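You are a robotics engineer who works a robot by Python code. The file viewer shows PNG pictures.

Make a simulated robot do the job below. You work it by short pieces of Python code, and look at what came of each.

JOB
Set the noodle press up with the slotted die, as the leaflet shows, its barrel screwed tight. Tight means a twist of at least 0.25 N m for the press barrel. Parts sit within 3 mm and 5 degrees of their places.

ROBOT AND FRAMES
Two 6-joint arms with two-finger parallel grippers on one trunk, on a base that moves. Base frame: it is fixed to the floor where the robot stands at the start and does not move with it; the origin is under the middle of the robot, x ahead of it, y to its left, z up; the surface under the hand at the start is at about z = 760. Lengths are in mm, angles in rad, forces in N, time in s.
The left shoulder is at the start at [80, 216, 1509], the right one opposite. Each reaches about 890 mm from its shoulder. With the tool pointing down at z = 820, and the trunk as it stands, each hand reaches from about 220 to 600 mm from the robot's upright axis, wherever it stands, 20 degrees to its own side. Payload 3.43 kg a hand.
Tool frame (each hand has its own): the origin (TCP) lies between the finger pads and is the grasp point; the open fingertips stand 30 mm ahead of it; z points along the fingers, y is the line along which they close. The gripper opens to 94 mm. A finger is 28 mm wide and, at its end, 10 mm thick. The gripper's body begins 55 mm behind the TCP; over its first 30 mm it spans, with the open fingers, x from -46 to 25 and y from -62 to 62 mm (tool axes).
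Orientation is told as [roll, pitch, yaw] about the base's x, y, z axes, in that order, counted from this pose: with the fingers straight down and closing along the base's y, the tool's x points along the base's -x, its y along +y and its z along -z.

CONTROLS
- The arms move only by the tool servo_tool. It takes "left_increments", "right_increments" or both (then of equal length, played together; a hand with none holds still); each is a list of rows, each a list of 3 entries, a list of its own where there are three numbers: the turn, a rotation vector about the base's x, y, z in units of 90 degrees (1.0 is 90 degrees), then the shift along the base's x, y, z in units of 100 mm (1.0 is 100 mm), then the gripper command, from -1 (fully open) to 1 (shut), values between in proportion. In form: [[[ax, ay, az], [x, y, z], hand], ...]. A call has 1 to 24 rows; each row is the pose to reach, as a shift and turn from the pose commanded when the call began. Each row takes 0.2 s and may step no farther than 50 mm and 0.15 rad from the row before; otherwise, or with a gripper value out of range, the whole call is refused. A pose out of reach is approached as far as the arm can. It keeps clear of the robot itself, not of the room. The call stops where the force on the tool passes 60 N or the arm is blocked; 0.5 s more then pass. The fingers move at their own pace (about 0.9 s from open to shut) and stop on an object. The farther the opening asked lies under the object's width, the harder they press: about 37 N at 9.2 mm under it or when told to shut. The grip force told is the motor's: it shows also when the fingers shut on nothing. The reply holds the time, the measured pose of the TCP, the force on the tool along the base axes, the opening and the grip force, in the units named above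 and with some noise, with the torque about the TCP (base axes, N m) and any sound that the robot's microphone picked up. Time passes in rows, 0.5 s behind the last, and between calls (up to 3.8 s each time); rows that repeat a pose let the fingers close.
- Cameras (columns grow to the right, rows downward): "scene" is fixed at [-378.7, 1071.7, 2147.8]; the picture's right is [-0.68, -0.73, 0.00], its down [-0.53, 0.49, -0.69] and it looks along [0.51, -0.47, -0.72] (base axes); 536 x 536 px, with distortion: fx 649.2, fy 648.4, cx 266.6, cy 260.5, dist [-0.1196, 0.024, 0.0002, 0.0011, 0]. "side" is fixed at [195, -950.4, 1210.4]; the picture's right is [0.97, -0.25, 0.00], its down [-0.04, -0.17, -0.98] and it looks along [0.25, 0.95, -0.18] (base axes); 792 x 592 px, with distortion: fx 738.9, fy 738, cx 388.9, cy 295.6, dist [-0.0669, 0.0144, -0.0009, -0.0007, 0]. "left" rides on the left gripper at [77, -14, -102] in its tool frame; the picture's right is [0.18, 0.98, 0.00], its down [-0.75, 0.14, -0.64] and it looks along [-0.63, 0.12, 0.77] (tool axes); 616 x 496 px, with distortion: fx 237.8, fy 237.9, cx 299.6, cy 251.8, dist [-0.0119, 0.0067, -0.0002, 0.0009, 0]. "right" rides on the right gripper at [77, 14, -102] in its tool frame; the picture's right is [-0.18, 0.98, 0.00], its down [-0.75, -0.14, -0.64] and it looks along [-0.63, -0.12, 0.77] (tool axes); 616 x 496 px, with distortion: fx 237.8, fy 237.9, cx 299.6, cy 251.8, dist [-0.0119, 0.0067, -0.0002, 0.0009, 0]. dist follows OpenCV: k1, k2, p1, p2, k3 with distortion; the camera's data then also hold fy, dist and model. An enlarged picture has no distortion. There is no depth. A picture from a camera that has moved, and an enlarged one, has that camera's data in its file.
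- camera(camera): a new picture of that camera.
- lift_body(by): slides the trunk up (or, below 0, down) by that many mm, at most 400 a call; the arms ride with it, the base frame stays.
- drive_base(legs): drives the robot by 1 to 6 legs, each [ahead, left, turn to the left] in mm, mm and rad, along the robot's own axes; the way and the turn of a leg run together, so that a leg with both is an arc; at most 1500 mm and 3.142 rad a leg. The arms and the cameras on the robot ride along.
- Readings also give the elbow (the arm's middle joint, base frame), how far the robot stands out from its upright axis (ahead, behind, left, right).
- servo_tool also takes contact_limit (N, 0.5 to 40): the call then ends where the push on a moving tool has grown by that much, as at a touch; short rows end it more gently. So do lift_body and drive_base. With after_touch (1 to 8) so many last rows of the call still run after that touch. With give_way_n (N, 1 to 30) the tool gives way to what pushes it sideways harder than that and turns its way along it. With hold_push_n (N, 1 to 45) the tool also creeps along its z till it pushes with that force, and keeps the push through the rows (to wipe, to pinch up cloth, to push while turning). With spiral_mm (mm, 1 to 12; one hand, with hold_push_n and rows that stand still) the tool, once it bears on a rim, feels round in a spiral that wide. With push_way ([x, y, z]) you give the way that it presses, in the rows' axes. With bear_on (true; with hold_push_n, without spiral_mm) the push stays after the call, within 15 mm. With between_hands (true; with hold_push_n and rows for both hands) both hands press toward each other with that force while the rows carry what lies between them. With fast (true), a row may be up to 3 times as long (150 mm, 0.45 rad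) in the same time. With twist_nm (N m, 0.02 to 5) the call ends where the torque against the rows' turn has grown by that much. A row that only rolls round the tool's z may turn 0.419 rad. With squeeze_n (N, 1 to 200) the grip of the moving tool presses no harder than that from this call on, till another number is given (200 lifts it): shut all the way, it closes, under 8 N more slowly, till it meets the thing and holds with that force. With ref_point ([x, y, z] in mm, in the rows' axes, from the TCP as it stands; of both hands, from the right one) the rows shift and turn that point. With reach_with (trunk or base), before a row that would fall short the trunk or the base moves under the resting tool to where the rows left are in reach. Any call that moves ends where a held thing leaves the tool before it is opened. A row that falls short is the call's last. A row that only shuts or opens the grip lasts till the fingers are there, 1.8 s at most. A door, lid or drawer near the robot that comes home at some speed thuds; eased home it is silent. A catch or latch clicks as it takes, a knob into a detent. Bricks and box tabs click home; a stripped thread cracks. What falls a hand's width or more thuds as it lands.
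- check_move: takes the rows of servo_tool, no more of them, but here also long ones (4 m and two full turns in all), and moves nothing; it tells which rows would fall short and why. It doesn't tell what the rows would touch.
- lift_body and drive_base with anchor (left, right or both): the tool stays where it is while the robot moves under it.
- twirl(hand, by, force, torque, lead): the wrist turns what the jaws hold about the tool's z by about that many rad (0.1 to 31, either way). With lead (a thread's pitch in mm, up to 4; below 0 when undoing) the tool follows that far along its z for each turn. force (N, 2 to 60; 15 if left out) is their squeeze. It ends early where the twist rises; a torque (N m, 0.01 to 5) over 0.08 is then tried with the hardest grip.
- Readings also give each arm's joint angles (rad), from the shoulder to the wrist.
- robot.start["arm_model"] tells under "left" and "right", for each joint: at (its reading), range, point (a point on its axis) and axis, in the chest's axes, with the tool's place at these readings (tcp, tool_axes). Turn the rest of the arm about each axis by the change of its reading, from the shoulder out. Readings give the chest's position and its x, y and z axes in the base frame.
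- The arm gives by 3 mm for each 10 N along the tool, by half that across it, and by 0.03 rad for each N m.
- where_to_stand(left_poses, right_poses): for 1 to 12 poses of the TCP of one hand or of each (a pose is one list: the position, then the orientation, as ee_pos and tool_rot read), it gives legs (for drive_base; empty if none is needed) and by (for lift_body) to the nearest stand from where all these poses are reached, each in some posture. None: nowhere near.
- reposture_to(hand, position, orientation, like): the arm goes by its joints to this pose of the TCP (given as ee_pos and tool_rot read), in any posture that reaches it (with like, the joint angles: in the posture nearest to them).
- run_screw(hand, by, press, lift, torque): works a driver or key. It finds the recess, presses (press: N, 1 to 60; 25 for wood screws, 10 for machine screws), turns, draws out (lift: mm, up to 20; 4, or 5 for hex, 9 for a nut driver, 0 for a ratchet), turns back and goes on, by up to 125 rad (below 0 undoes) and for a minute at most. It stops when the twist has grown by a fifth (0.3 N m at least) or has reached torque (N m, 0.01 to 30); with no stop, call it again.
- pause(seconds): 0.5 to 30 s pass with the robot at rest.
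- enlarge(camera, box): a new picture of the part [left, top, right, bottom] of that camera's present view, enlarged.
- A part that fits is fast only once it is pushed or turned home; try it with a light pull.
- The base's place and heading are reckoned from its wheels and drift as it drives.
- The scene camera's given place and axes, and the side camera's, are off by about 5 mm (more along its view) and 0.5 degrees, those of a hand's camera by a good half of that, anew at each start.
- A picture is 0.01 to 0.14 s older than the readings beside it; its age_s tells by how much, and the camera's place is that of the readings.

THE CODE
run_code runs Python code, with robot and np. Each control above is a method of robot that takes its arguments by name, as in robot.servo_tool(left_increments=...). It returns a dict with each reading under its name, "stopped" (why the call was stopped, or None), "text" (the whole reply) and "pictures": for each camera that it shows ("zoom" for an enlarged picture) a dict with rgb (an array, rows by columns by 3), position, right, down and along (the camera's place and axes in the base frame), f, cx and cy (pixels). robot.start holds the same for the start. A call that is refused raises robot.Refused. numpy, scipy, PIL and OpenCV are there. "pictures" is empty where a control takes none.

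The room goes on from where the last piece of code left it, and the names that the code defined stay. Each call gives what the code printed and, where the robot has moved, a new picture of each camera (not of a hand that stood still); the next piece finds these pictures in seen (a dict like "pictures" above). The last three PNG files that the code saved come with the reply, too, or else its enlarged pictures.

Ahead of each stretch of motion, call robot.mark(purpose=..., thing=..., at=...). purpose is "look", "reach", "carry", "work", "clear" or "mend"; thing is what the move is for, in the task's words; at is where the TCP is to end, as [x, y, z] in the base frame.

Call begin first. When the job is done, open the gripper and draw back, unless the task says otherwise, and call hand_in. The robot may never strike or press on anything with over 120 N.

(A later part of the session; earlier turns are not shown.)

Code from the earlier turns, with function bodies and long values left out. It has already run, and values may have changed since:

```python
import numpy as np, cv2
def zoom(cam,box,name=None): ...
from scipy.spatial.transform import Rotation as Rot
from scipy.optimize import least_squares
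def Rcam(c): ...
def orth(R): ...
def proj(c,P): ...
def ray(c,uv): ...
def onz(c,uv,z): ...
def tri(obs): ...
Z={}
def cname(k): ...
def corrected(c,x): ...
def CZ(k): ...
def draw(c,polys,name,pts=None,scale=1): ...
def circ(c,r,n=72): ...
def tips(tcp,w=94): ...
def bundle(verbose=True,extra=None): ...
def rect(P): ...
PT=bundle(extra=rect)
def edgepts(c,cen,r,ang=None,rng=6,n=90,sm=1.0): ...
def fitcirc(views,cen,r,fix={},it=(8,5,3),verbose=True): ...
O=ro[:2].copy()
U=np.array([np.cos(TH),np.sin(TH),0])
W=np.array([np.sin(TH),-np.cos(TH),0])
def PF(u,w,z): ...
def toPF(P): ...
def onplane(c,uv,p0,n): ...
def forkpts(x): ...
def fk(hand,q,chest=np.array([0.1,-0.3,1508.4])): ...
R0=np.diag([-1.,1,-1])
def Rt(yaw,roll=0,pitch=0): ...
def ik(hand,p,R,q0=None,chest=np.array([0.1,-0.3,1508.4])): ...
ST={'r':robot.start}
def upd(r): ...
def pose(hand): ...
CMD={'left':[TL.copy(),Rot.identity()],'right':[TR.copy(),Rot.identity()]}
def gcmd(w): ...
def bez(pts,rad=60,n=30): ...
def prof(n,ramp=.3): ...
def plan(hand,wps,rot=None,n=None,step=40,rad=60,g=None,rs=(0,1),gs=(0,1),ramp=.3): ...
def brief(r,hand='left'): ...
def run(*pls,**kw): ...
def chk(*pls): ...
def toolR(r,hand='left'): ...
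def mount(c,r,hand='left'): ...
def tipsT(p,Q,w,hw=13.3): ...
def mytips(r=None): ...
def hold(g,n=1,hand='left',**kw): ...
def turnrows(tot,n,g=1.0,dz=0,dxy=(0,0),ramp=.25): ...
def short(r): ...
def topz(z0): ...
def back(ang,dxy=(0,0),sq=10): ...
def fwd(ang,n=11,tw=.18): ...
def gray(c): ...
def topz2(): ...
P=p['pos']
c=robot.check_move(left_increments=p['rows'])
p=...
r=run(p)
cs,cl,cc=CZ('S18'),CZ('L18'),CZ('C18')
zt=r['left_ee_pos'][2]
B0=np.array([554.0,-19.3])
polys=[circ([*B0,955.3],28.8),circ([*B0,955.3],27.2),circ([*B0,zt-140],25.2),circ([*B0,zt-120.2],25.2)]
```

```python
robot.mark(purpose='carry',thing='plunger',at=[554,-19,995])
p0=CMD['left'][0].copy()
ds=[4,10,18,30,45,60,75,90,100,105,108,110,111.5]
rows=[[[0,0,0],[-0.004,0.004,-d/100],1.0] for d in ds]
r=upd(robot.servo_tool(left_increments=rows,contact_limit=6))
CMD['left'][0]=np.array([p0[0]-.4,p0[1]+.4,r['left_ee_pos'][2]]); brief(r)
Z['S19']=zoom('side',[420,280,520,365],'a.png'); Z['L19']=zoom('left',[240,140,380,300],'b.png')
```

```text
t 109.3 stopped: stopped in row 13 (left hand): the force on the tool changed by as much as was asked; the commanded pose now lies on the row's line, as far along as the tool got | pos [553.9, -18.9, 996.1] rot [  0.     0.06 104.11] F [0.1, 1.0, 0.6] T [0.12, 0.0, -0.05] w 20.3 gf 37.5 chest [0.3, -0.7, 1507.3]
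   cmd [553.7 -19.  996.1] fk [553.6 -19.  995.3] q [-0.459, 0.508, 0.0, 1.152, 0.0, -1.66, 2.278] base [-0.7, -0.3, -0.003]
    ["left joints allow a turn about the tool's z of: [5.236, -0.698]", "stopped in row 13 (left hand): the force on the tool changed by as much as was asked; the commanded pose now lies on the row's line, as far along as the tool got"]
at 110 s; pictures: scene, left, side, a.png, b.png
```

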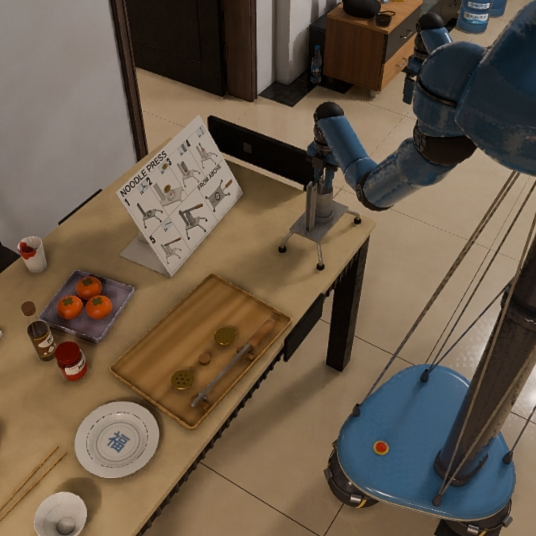

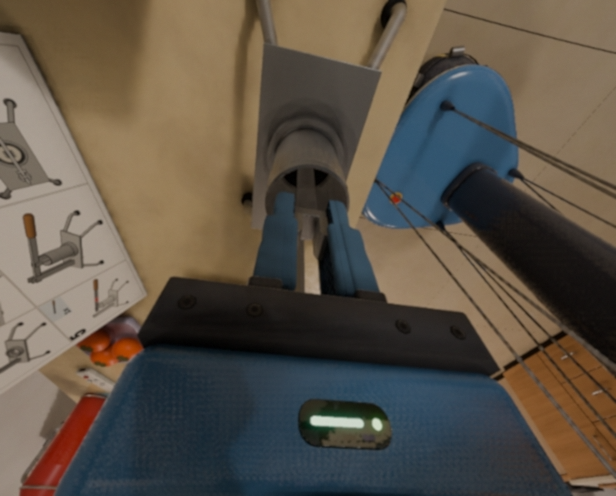

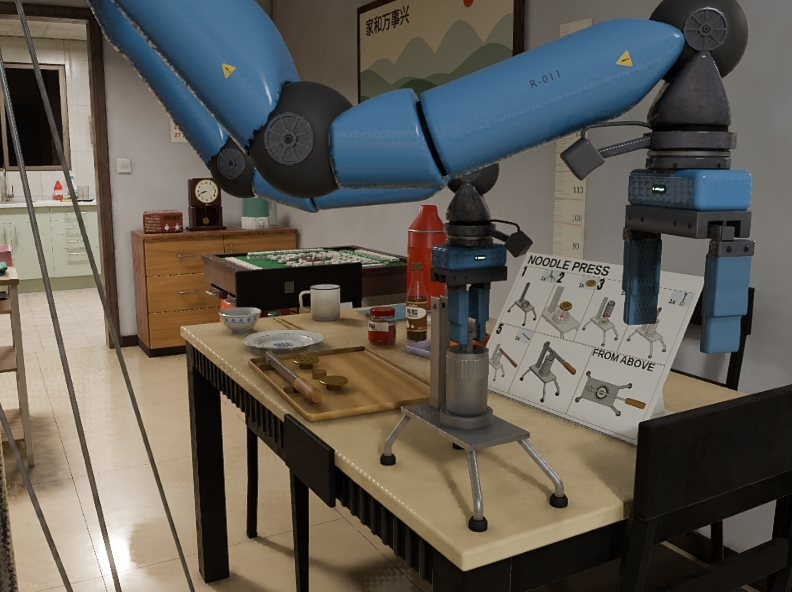

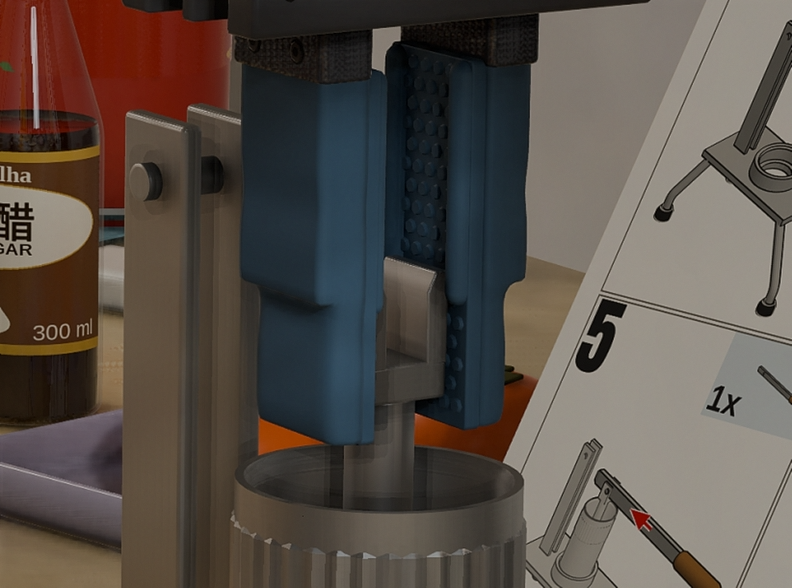

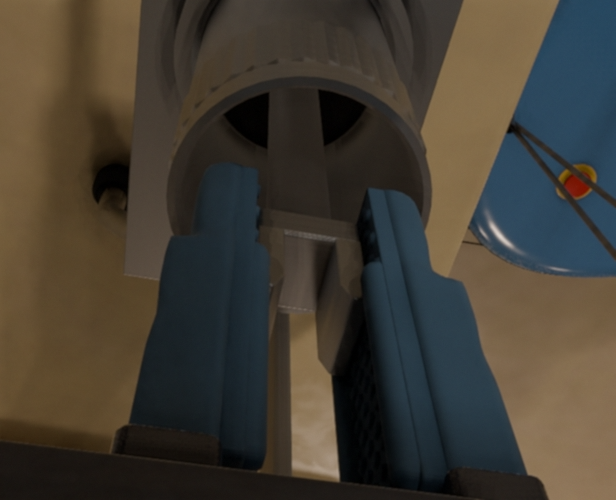

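```python
Ll,Cn,Sl,Lh,Ch=CZ('L_lever'),CZ('C_nose'),CZ('S_lever'),CZ('L_handle'),CZ('C_handle')
a1=tri([(Lh,(403,237)),(Ch,(224,308)),(Sl,(478,385))]);a2=tri([(Lh,(403,275)),(Ch,(203,298)),(Sl,(510,375))]);print(a1,a2)
n1=np.array([334.5,641.5,799.8]);n2=np.array([341.9,642.4,800.1])
e1=(onz(Ll,(0,193),800)+onz(Ll,(0,239),800))/2; e2=(onz(Ll,(470,194),800)+onz(Ll,(468,238),800))/2; e0=(onz(Lh,(410,237),800)+onz(Lh,(410,275),800))/2
print(e0,e1,e2,np.linalg.norm(onz(Ll,(300,193),800)-onz(Ll,(296,239),800)))
LD=(e2-e0);LD/=np.linalg.norm(LD);print('dir',np.degrees(np.arctan2(LD[1],LD[0])), np.degrees(np.arctan2(*((n1+n2)/2-(a1[0]+a2[0])/2)[1::-1])))
LW=np.array([LD[1],-LD[0],0])
pin=tri([(Ll,(306,149)),(Cn,(312,214)),(Sl,(135,184))])[0]
LP=e0+LD*((pin-e0)@LD); LP[2]=790
def toL(P): d=P-LP; return np.array([d@LD,d@LW,P[2]]).round(1)
print('pin',LP,toL(pin),'nose',toL(n1),toL(n2),'handle start',toL(a1[0]))
print('tip',toL(tri([(Ll,(501,203)),(Cn,(147,312))])[0]),toL(tri([(Ll,(496,221)),(Cn,(136,304))])[0]))
print('handle end',toL(onz(Lh,(56,245),792)),'handle r',toL(onz(Lh,(250,200),790)),toL(onz(Lh,(250,308),790)))
print('pin edges',toL(onz(Ll,(288,150),790)),toL(onz(Ll,(326,150),790)),toL(onz(Ll,(261,270),790)),toL(onz(Ll,(297,270),790)))
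print('blocks',toL(onz(Ll,(393,58),779.7)),toL(onz(Ll,(336,58),779.7)),toL(onz(Lh,(453,147),779.7)),toL(onz(Lh,(495,147),779.7)))
print('dies',toL(PT['d1']),toL(PT['d2']),toL(PT['d3']))
def leverpolys(P0,D,hs=-195,he=-293,ns=36):
    D=np.array(D,float);Wd=np.cross(D,[0,0,1]);Wd/=np.linalg.norm(Wd);Zd=np.cross(Wd,D)
    f=lambda u,w,z:P0+u*D+w*Wd+z*Zd
    return [np.array([f(hs,4,10),f(ns,4,10),f(ns+6,0,7),f(ns,-4,10),f(hs,-4,10)]),np.array([f(hs,-4,-10),f(ns,-4,-10),f(ns,-4,10)]),np.array([f(0,-12,0),f(0,12,0)])]
Z['C20']=zoom('scene',[180,310,290,420]); Z['S20']=zoom('side',[255,345,335,410])
draw(CZ('C20'),leverpolys(LP,LD),'a.png',scale=2); draw(CZ('S20'),leverpolys(LP,LD),'b.png',scale=1.3);
```

```text
(array([374.3, 423.3, 800.6]), array([0.8, 1.1, 0.5])) (array([381.2, 424.7, 801.1]), array([1.3, 0. , 1.3]))
[377.822 426.071 800.   ] [356.22  546.106 800.   ] [338.71  639.955 800.   ] 7.909312960853494
dir 100.3628356287975 100.2851814465885
pin [344.542 608.064 790.   ] [  0.  -10.9 790.3] nose [ 34.7  -3.9 799.8] [ 34.3   3.6 800.1] handle start [-187.1   -4.   800.6]
tip [ 40.2  -1.6 796. ] [ 40.2   1.4 796.2]
handle end [-289.3   -1.6  792. ] handle r [-231.   -12.2  790. ] [-236.1   14.1  790. ]
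pin edges [ -4.  -10.1 790. ] [  3.8 -10.2 790. ] [ -3.7  10.6 790. ] [  4.   10.6 790. ]
blocks [ 16.6 -24.7 779.7] [  5.1 -24.7 779.7] [-172.9  -24.1  779.7] [-160.8  -24.1  779.7]
dies [-176.9   74.8  785.2] [-97.5  70.4 785.2] [ -8.2  74.2 785.2]
at 112 s; pictures: a.png, b.png
```

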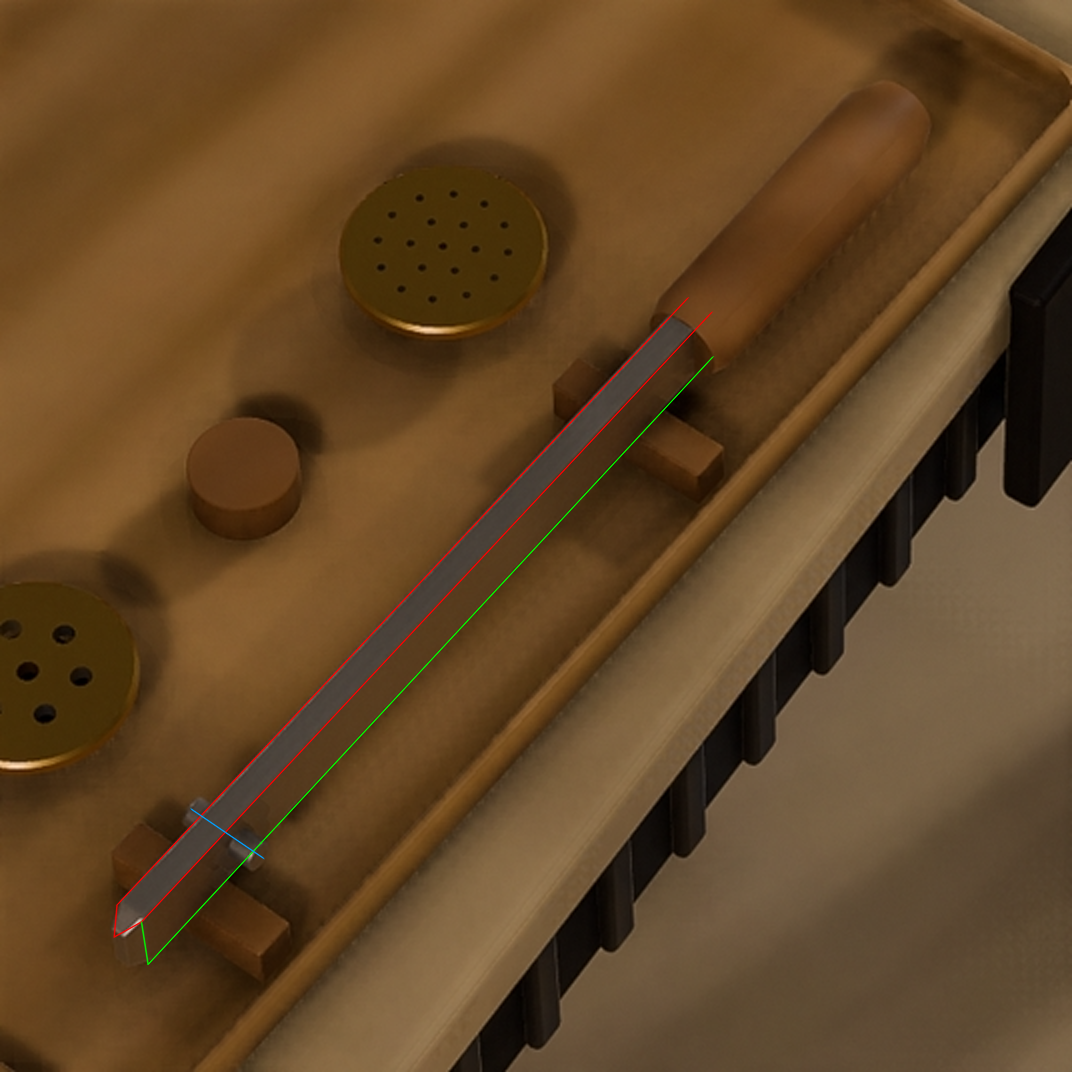

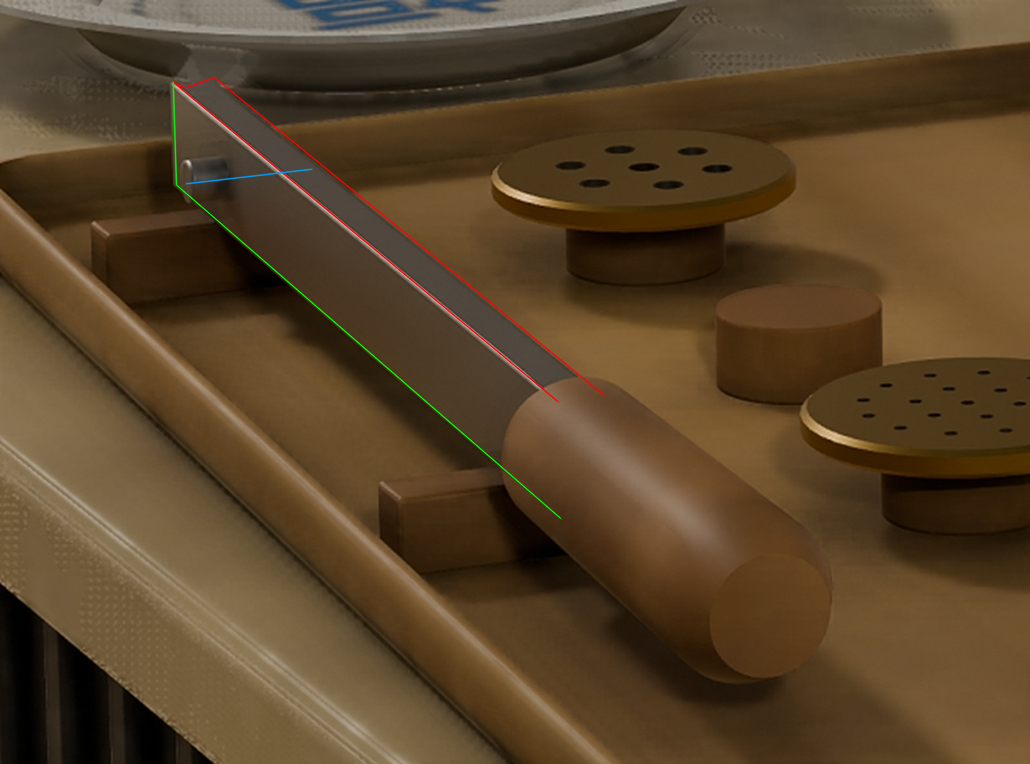

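```python
robot.mark(purpose='clear',thing='plunger',at=[554,-19,1040])
r=hold(gcmd(36),1)
LD=np.array([np.cos(np.radians(100.33)),np.sin(np.radians(100.33)),0]); LW=np.array([LD[1],-LD[0],0])
GP=LP-110*LD
CMD['left']=[np.array([553.8,-19.0,995.6]),Rot.from_euler('z',104.12,degrees=True)]
p=plan('left',[PF(0,0,1052),PF(15,-85,1045),[400,330,950],[GP[0],GP[1],900],[GP[0],GP[1],806]],rot=100.33,g=gcmd(32),gs=(.4,.7),step=45,rad=[18,60,120,55],ramp=.25)
print(len(p['rows'])); print(np.array([toPF(a) for a in p['pos'][:8]])); print(p['pos'][-5:].round(1))
c=robot.check_move(left_increments=p['rows']); print(c['text'])
if c['text'].startswith('every'):
    robot.mark(purpose='reach',thing='lever',at=[float(GP[0]),float(GP[1]),806])
    r=run(p)
    Z['L21']=zoom('left',[230,120,390,290]); draw(CZ('L21'),mytips()+leverpolys(LP,LD,hs=-187,ns=34.5),'a.png',scale=1.3)
    Z['S21']=zoom('side',[255,335,335,410]); draw(CZ('S21'),mytips(),'b.png')
    Z['S22']=zoom('side',[420,285,500,360],'c.png')
```

```text
t 117.2 stopped: None | pos [553.4, -19.2, 996.1] rot [ -0.06   0.06 104.11] F [-0.2, 0.4, 1.8] T [0.01, 0.02, -0.02] w 20.3 gf 0.1 chest [1.3, -0.3, 1508.6]
   cmd [553.7 -19.  996.1] fk [554.  -19.  996.5] q [-0.461, 0.506, 0.0, 1.155, -0.002, -1.66, 2.278] base [-0.7, -0.3, -0.003]
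    ["left joints allow a turn about the tool's z of: [5.236, -0.698]"]
21
[[   0.6   -0.2 1002.1]
 [   0.4   -0.1 1021.1]
 [   1.2   -6.5 1048.6]
 [   7.7  -43.3 1048.4]
 [  31.6  -75.6 1040.9]
 [  73.2  -81.6 1029.7]
 [ 115.6  -79.1 1018.6]
 [ 157.9  -76.6 1007.5]]
[[367.8 482.9 894.9]
 [364.5 498.6 861.2]
 [364.3 499.8 831.5]
 [364.3 499.8 812.5]
 [364.3 499.8 806. ]]
every row is in reach
t 122.0 stopped: None | pos [364.5, 500.6, 804.9] rot [ -0.23   0.11 100.67] F [0.5, -0.6, -0.7] T [0.0, 0.01, 0.03] w 32.3 gf 0.1 chest [1.3, -0.1, 1508.6]
   cmd [364.3 499.8 806. ] fk [365.6 499.4 806.7] q [0.785, 0.239, 0.0, 0.946, 0.002, -1.185, 0.969] base [-0.7, -0.3, -0.003]
    ["left joints allow a turn about the tool's z of: [3.84, -1.92]"]
at 122 s; pictures: scene, left, side, a.png, b.png, c.png
```

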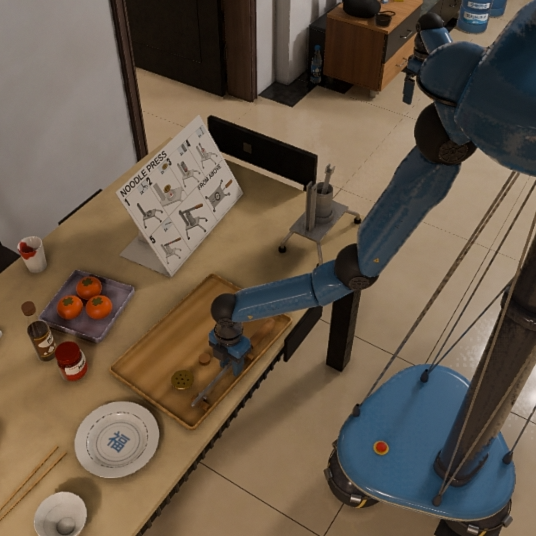

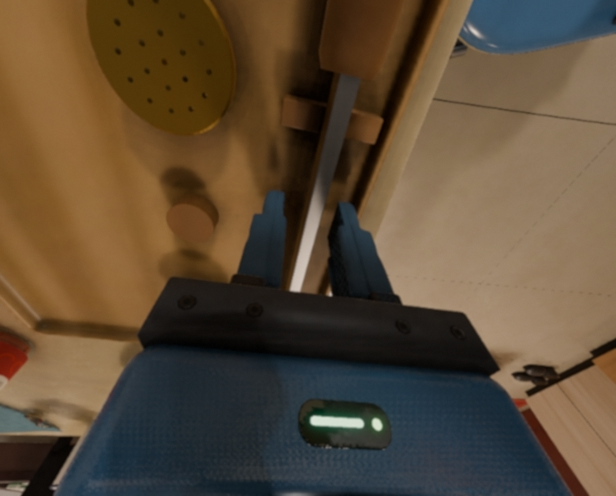

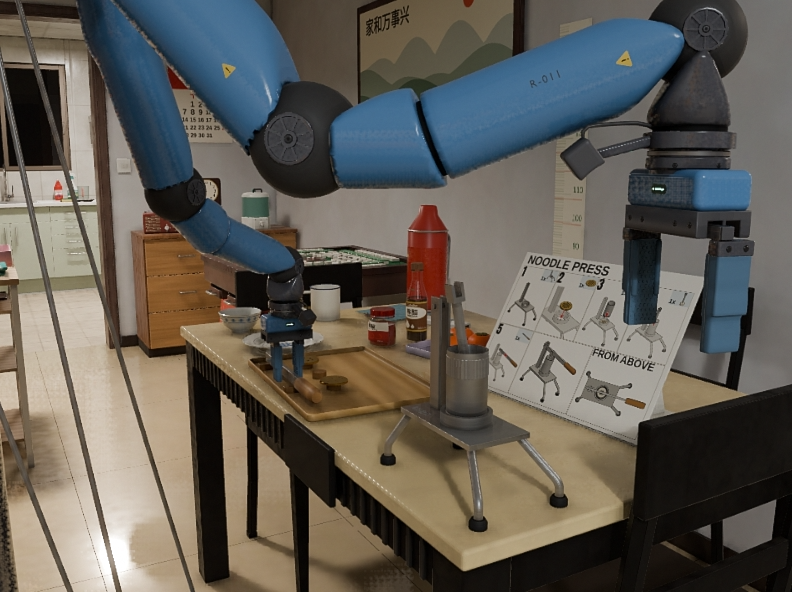

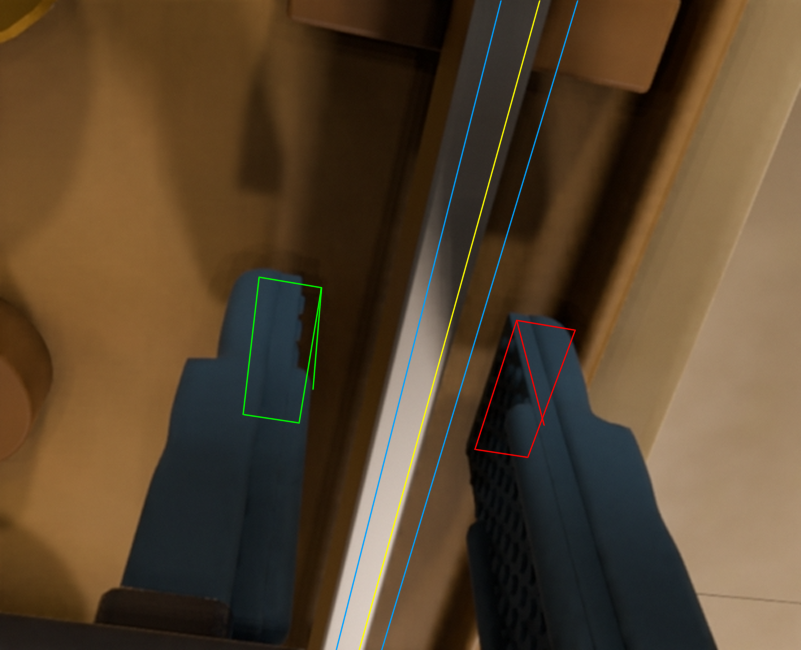

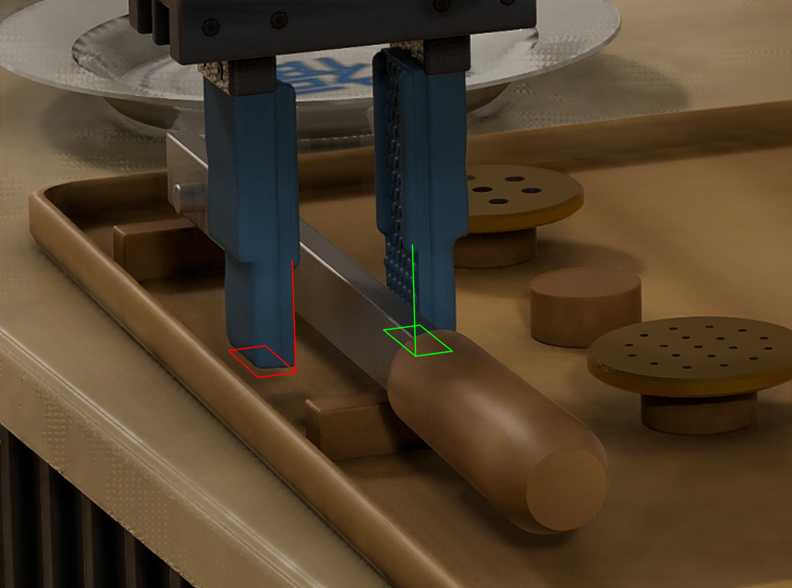

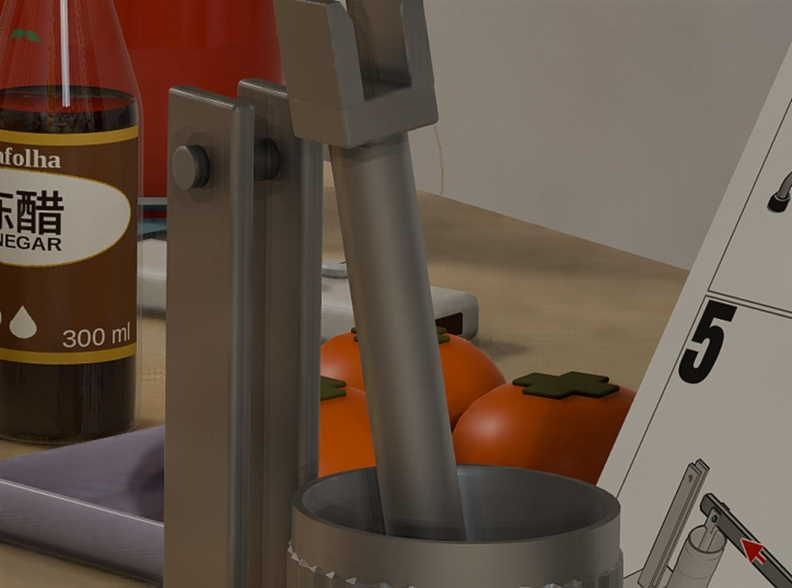

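```python
print(ST['r']['text'])
Z['S23']=zoom('side',[425,270,505,360]); Z['C23']=zoom('scene',[300,155,350,205]); Z['S24']=zoom('side',[370,275,580,545])
ref=[circ([*B0,955.3],28.8),circ([*O,867.6],36.7),np.array([PT[k] for k in 'ABCDA'])]
draw(CZ('S23'),ref,'a.png',scale=1.5); draw(CZ('C23'),ref,'b.png',scale=2); draw(CZ('S24'),ref,'c.png',scale=1.5);
```

```text
t: 122.0
left_ee_pos: [364.5, 500.6, 804.9]
left_tool_rot: [-0.004, 0.002, 1.757]
left_contact_force: [0.5, -0.6, -0.7]
left_ft_torque: [0.0, 0.01, 0.03]
left_width: 32.3
left_grip_force: 0.1
left_joint angles: [0.785, 0.239, 0.0, 0.946, 0.002, -1.185, 0.969]
left_elbow: [166.1, 301.7, 1162.1]
right_ee_pos: [571.7, -448.6, 1100.2]
right_tool_rot: [0.0, 0.0, -0.001]
right_contact_force: [0.2, 0.4, 0.5]
right_ft_torque: [0.0, -0.01, 0.01]
right_width: 93.9
right_grip_force: 0.1
right_joint angles: [0.445, 0.592, 0.0, 1.339, 0.0, -1.93, -0.445]
right_elbow: [290.0, -318.2, 1228.3]
left joints allow a turn about the tool's z of: [3.84, -1.92]
trunk travel left (down, up): [-840.0, 0.0]
robot x, y, heading: [-0.7, -0.3, -0.003]
stands out: [621.0, 332.0, 554.0, 511.0]
chest position: [1.3, -0.1, 1508.6]
chest axes: [[1.0, 0.0, -0.0002], [0.0, 1.0, 0.0], [0.0002, 0.0, 1.0]]
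at 122 s; pictures: a.png, b.png, c.png
```

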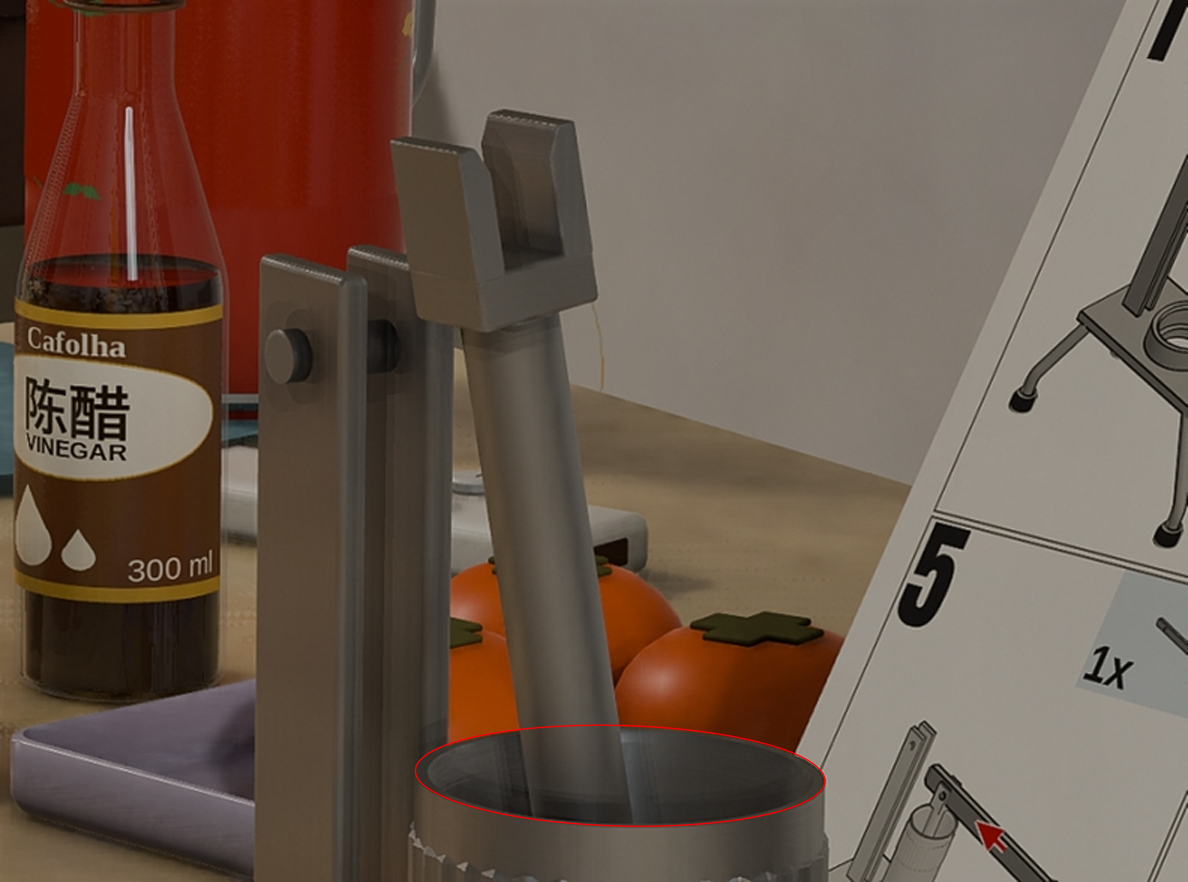

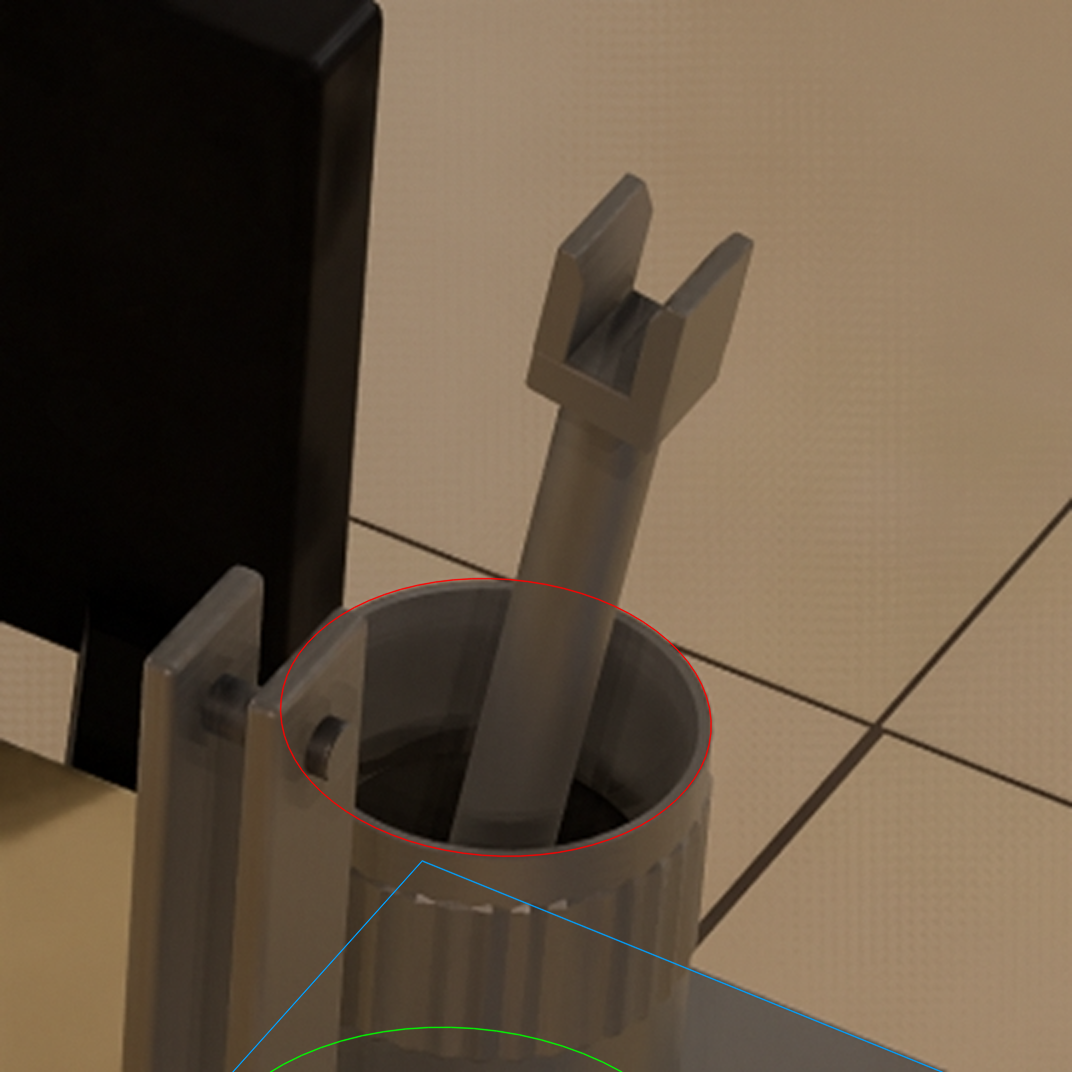

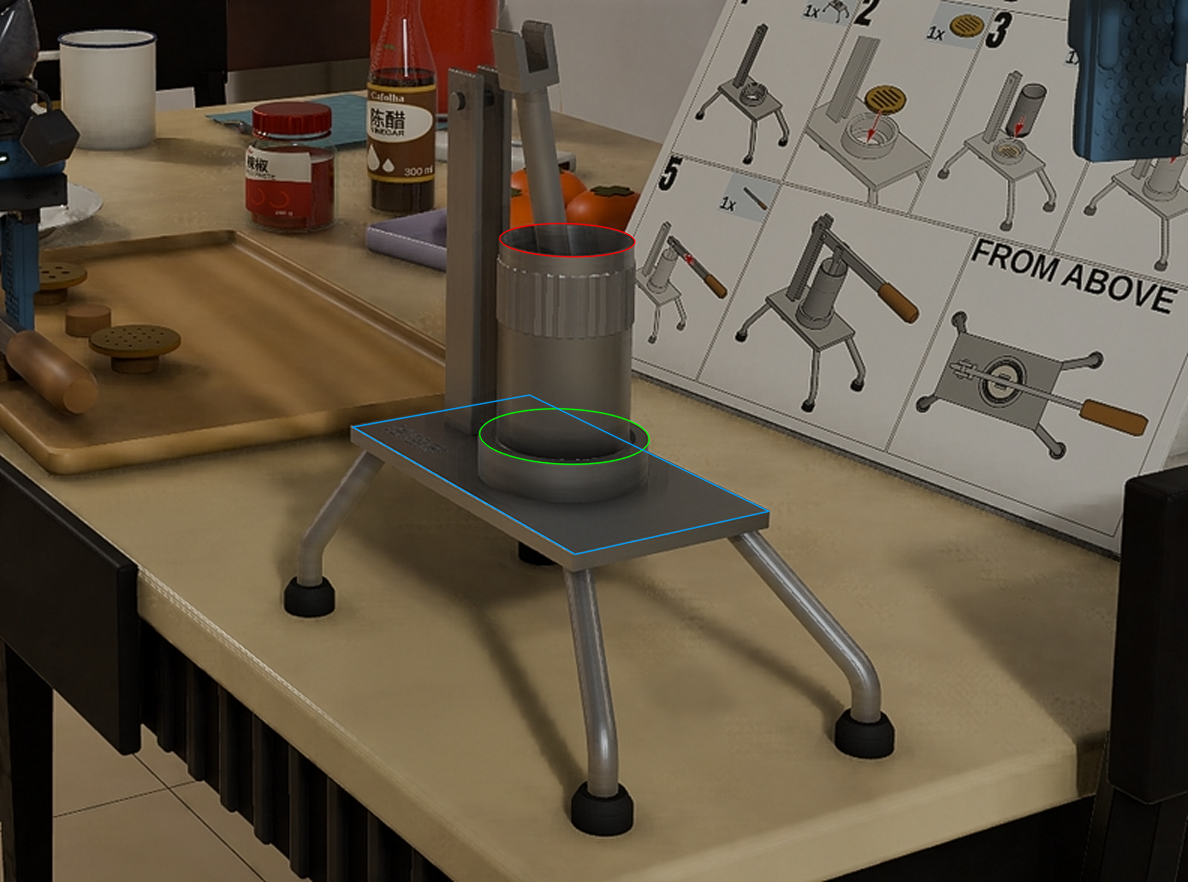

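```python
cs,cc=CZ('S23'),CZ('C23')
s1=lambda u,v:((u+.5)/1.5-.5,(v+.5)/1.5-.5); s2=lambda u,v:((u+.5)/2-.5,(v+.5)/2-.5)
obs=[(cs,(1,-1,1),s1(391,141)),(cs,(-1,-1,1),s1(459,154)),(cs,(1,-1,0),s1(417,316)),(cs,(-1,-1,0),s1(484,333)),(cs,(-1,1,0),s1(598,298)),(cs,(-1,1,1),s1(573,122)),(cs,(1,1,1),s1(503,110)),
     (cc,(1,1,0),s2(526,384)),(cc,(1,-1,0),s2(653,450)),(cc,(-1,-1,0),s2(718,382)),(cc,(1,1,1),s2(558,250)),(cc,(-1,1,1),s2(629,172)),(cc,(1,-1,1),s2(686,317)),(cc,(-1,-1,1),s2(754,242))]
Bm=np.array([U,W,[0,0,1.]]).T  # left-handed triple only used as basis
def fpt(x,k): return x[:3]+Rot.from_rotvec(x[3:6]).apply(Bm@np.array([k[0]*x[6],k[1]*x[7],(k[2]-1)*x[8]]))
def f(x):
    r=[proj(c,fpt(x,k))[0]-uv for c,k,uv in obs]
    ax=Rot.from_rotvec(x[3:6]).apply([0,0,1.])
    for c,uv in [(cs,s1(581,820)),(cc,s2(503,843))]:
        a,b=proj(c,[x[:3],x[:3]-100*ax]); d=(b-a)/np.linalg.norm(b-a); e=np.array(uv)-a
        r.append([2*(e[0]*d[1]-e[1]*d[0])])
    return np.concatenate(r)
s=least_squares(f,[*PF(0,-20,1040),0,0,0,9,9.5,25]); FX=s.x
print(FX.round(3),s.fun.round(1)); RF=Rot.from_rotvec(FX[3:6]); ax=RF.apply([0,0,1.])
print('top',toPF(FX[:3]),'axis u,w,z',(Bm.T@ax).round(3),'tilt',np.degrees(np.arccos(ax[2])),'slot dir',np.degrees(np.arctan2(*RF.apply(U)[1::-1])))
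DC=FX[:3]-132.3*ax; print('disc centre',toPF(DC))
```

```text
[ 532.328  -18.143 1047.864   -0.009   -0.162   -0.011    8.669    9.515   25.208] [-0.9  1.1 -1.   0.5 -0.9  0.9 -0.3 -0.6 -0.4  0.7 -0.6  0.6  0.1  0.9 -0.4 -0.  -1.3  1.  -0.4 -2.6  0.7 -1.9 -0.9 -0.3  0.  -1.2 -0.3 -1.4  0.   0. ]
top [   6.8  -20.8 1047.9] axis u,w,z [ 0.049 -0.154  0.987] tilt 9.28440447478002 slot dir 103.35562415208535
disc centre [  0.3  -0.4 917.3]
at 122 s; pictures: none, as the robot has not moved
```

```python
CMD['right']=[np.array([570.8,-449.2,1100.1]),Rot.identity()]
TOPF=FX[:3].copy(); RG=RF*Rot.from_euler('z',-75.8,degrees=True)
pre=TOPF+48*ax
p=plan('right',[[585,-220,1098],pre+[10,-60,4],pre],rot=RG,g=gcmd(44),gs=(0,.7),step=42,rad=[150,40],ramp=.28,rs=(0,.9))
print(len(p['rows'])); c=robot.check_move(right_increments=p['rows']); print(c['text'])
def rtips(r=None):
    r=r or ST['r']; return tipsT(np.array(r['right_ee_pos']),toolR(r,'right'),r['right_width'])
fbox=[np.array([fpt(FX,(*k,1)) for k in [(-1,-1),(1,-1),(1,1),(-1,1),(-1,-1)]])]
if c['text'].startswith('every'):
    robot.mark(purpose='mend',thing='plunger',at=[float(v) for v in TOPF+10*ax])
    r=run(p)
    Z['R25']=zoom('right',[230,120,370,260]); draw(CZ('R25'),fbox+rtips(),'a.png',scale=1.3)
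    Z['S25']=zoom('side',[415,235,505,325]); draw(CZ('S25'),fbox+rtips(),'b.png',scale=1.3)
    Z['C25']=zoom('scene',[305,140,355,190]); draw(CZ('C25'),fbox+rtips(),'c.png',scale=1.3)
```

```text
14
every row is in reach
t 125.5 stopped: None | pos [523.8, -17.2, 1094.3] rot [  8.59  -2.58 -76.72] F [0.0, -0.6, 0.5] T [0.02, -0.02, 0.02] w 43.7 gf 0.0 chest [1.4, 0.0, 1508.6]
   cmd [ 524.6  -17.7 1095.2] fk [ 524.8  -17.9 1096.2] q [-0.452, 0.353, 0.0, 1.709, -0.082, -1.923, 1.752] base [-0.7, -0.3, -0.003]
    ["right joints allow a turn about the tool's z of: [1.222, -4.712]"]
at 126 s; pictures: scene, right, side, a.png, b.png, c.png
```

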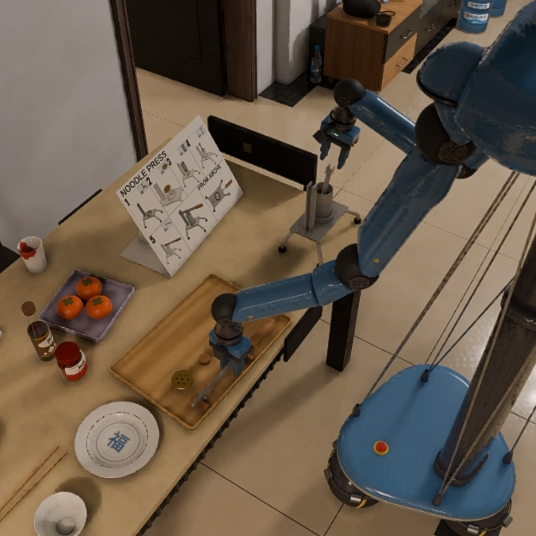

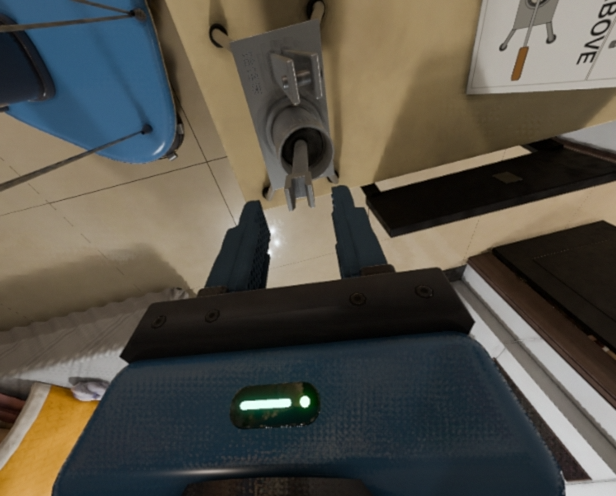

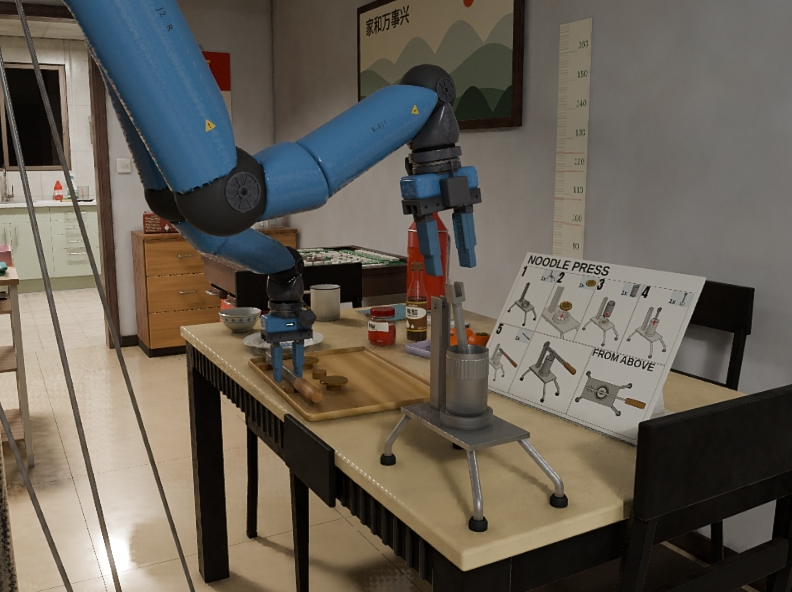

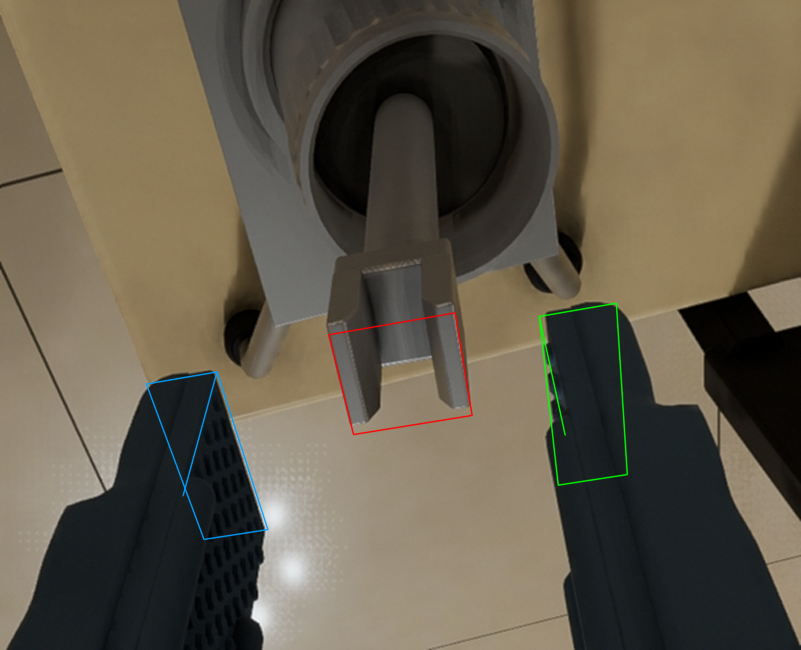

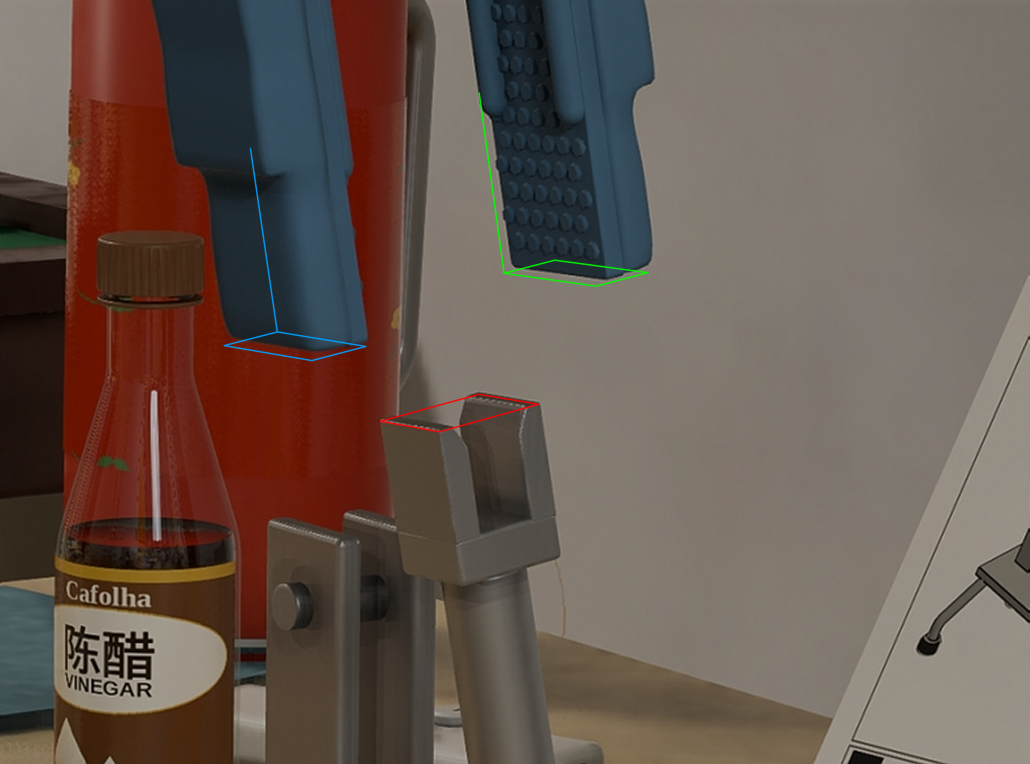

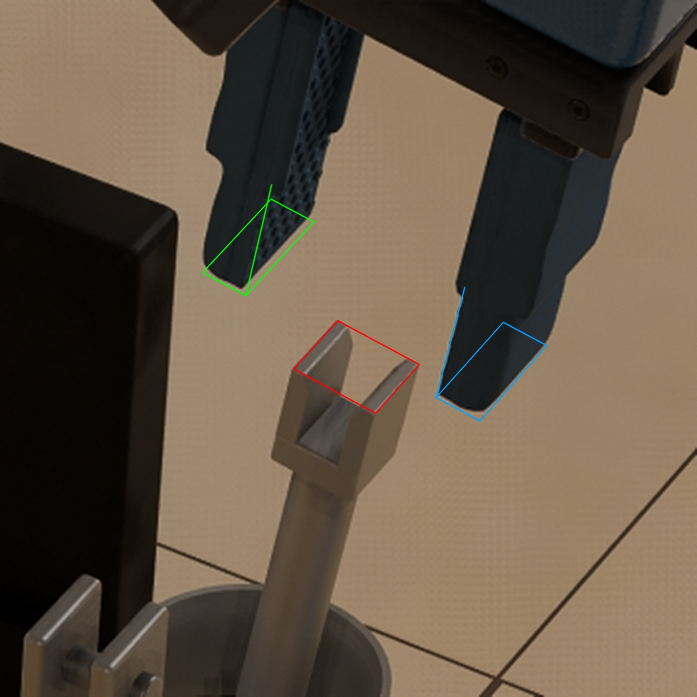

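```python
G=TOPF+9.1*ax
p=plan('right',[G],n=4,g=gcmd(32))
p['rows'].append([p['rows'][-1][0],p['rows'][-1][1],1.0]); p['g']=1.0
r=run(p,squeeze_n=200)
if 16<r['right_width']<22:
    RV=Rot.from_euler('z',-75.8,degrees=True); rv=(RV*RG.inv()).as_rotvec()
    DC0=np.array([*B0,DC[2]]); rows=[]
    for a in prof(8,.35):
        q=DC+(DC0-DC)*a+Rot.from_rotvec(rv*a).apply(G-DC)
        rows.append([(rv*a/(np.pi/2)).tolist(),((q-G)/100).tolist(),1.0])
    print(q)
    r=upd(robot.servo_tool(right_increments=rows,contact_limit=15))
    CMD['right']=[q,RV] if not r['stopped'] else list(pose('right')); brief(r,'right')
Z['S26']=zoom('side',[420,255,520,365]); draw(CZ('S26'),[circ([*B0,955.3],28.8),np.array([[*B0,955],[*B0,1050]])]+rtips(),'a.png',scale=1.3)
Z['R26']=zoom('right',[230,120,370,260],'b.png')
```

```text
t 127.4 stopped: None | pos [530.3, -18.1, 1058.4] rot [  8.82  -2.52 -76.78] F [1.2, 0.8, 0.4] T [-0.02, 0.03, -0.06] w 19.2 gf 37.5 chest [1.5, -0.1, 1508.6]
   cmd [ 530.9  -18.1 1056.8] fk [ 531.7  -18.1 1058.9] q [-0.445, 0.335, 0.0, 1.613, -0.077, -1.806, 1.759] base [-0.7, -0.3, -0.003]
    ["right joints allow a turn about the tool's z of: [1.222, -4.712]"]
[ 554.     -19.3   1058.697]
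t 130.0 stopped: None | pos [554.0, -19.5, 1058.8] rot [  0.17   0.06 -75.69] F [-0.4, 0.6, 0.0] T [0.04, 0.04, 0.0] w 19.2 gf 36.9 chest [1.6, -0.1, 1508.6]
   cmd [ 554.   -19.3 1058.7] fk [ 554.3  -19.4 1060.3] q [-0.393, 0.473, 0.0, 1.41, 0.002, -1.88, 1.714] base [-0.7, -0.3, -0.003]
    ["right joints allow a turn about the tool's z of: [1.222, -4.712]"]
at 130 s; pictures: scene, right, side, a.png, b.png
```

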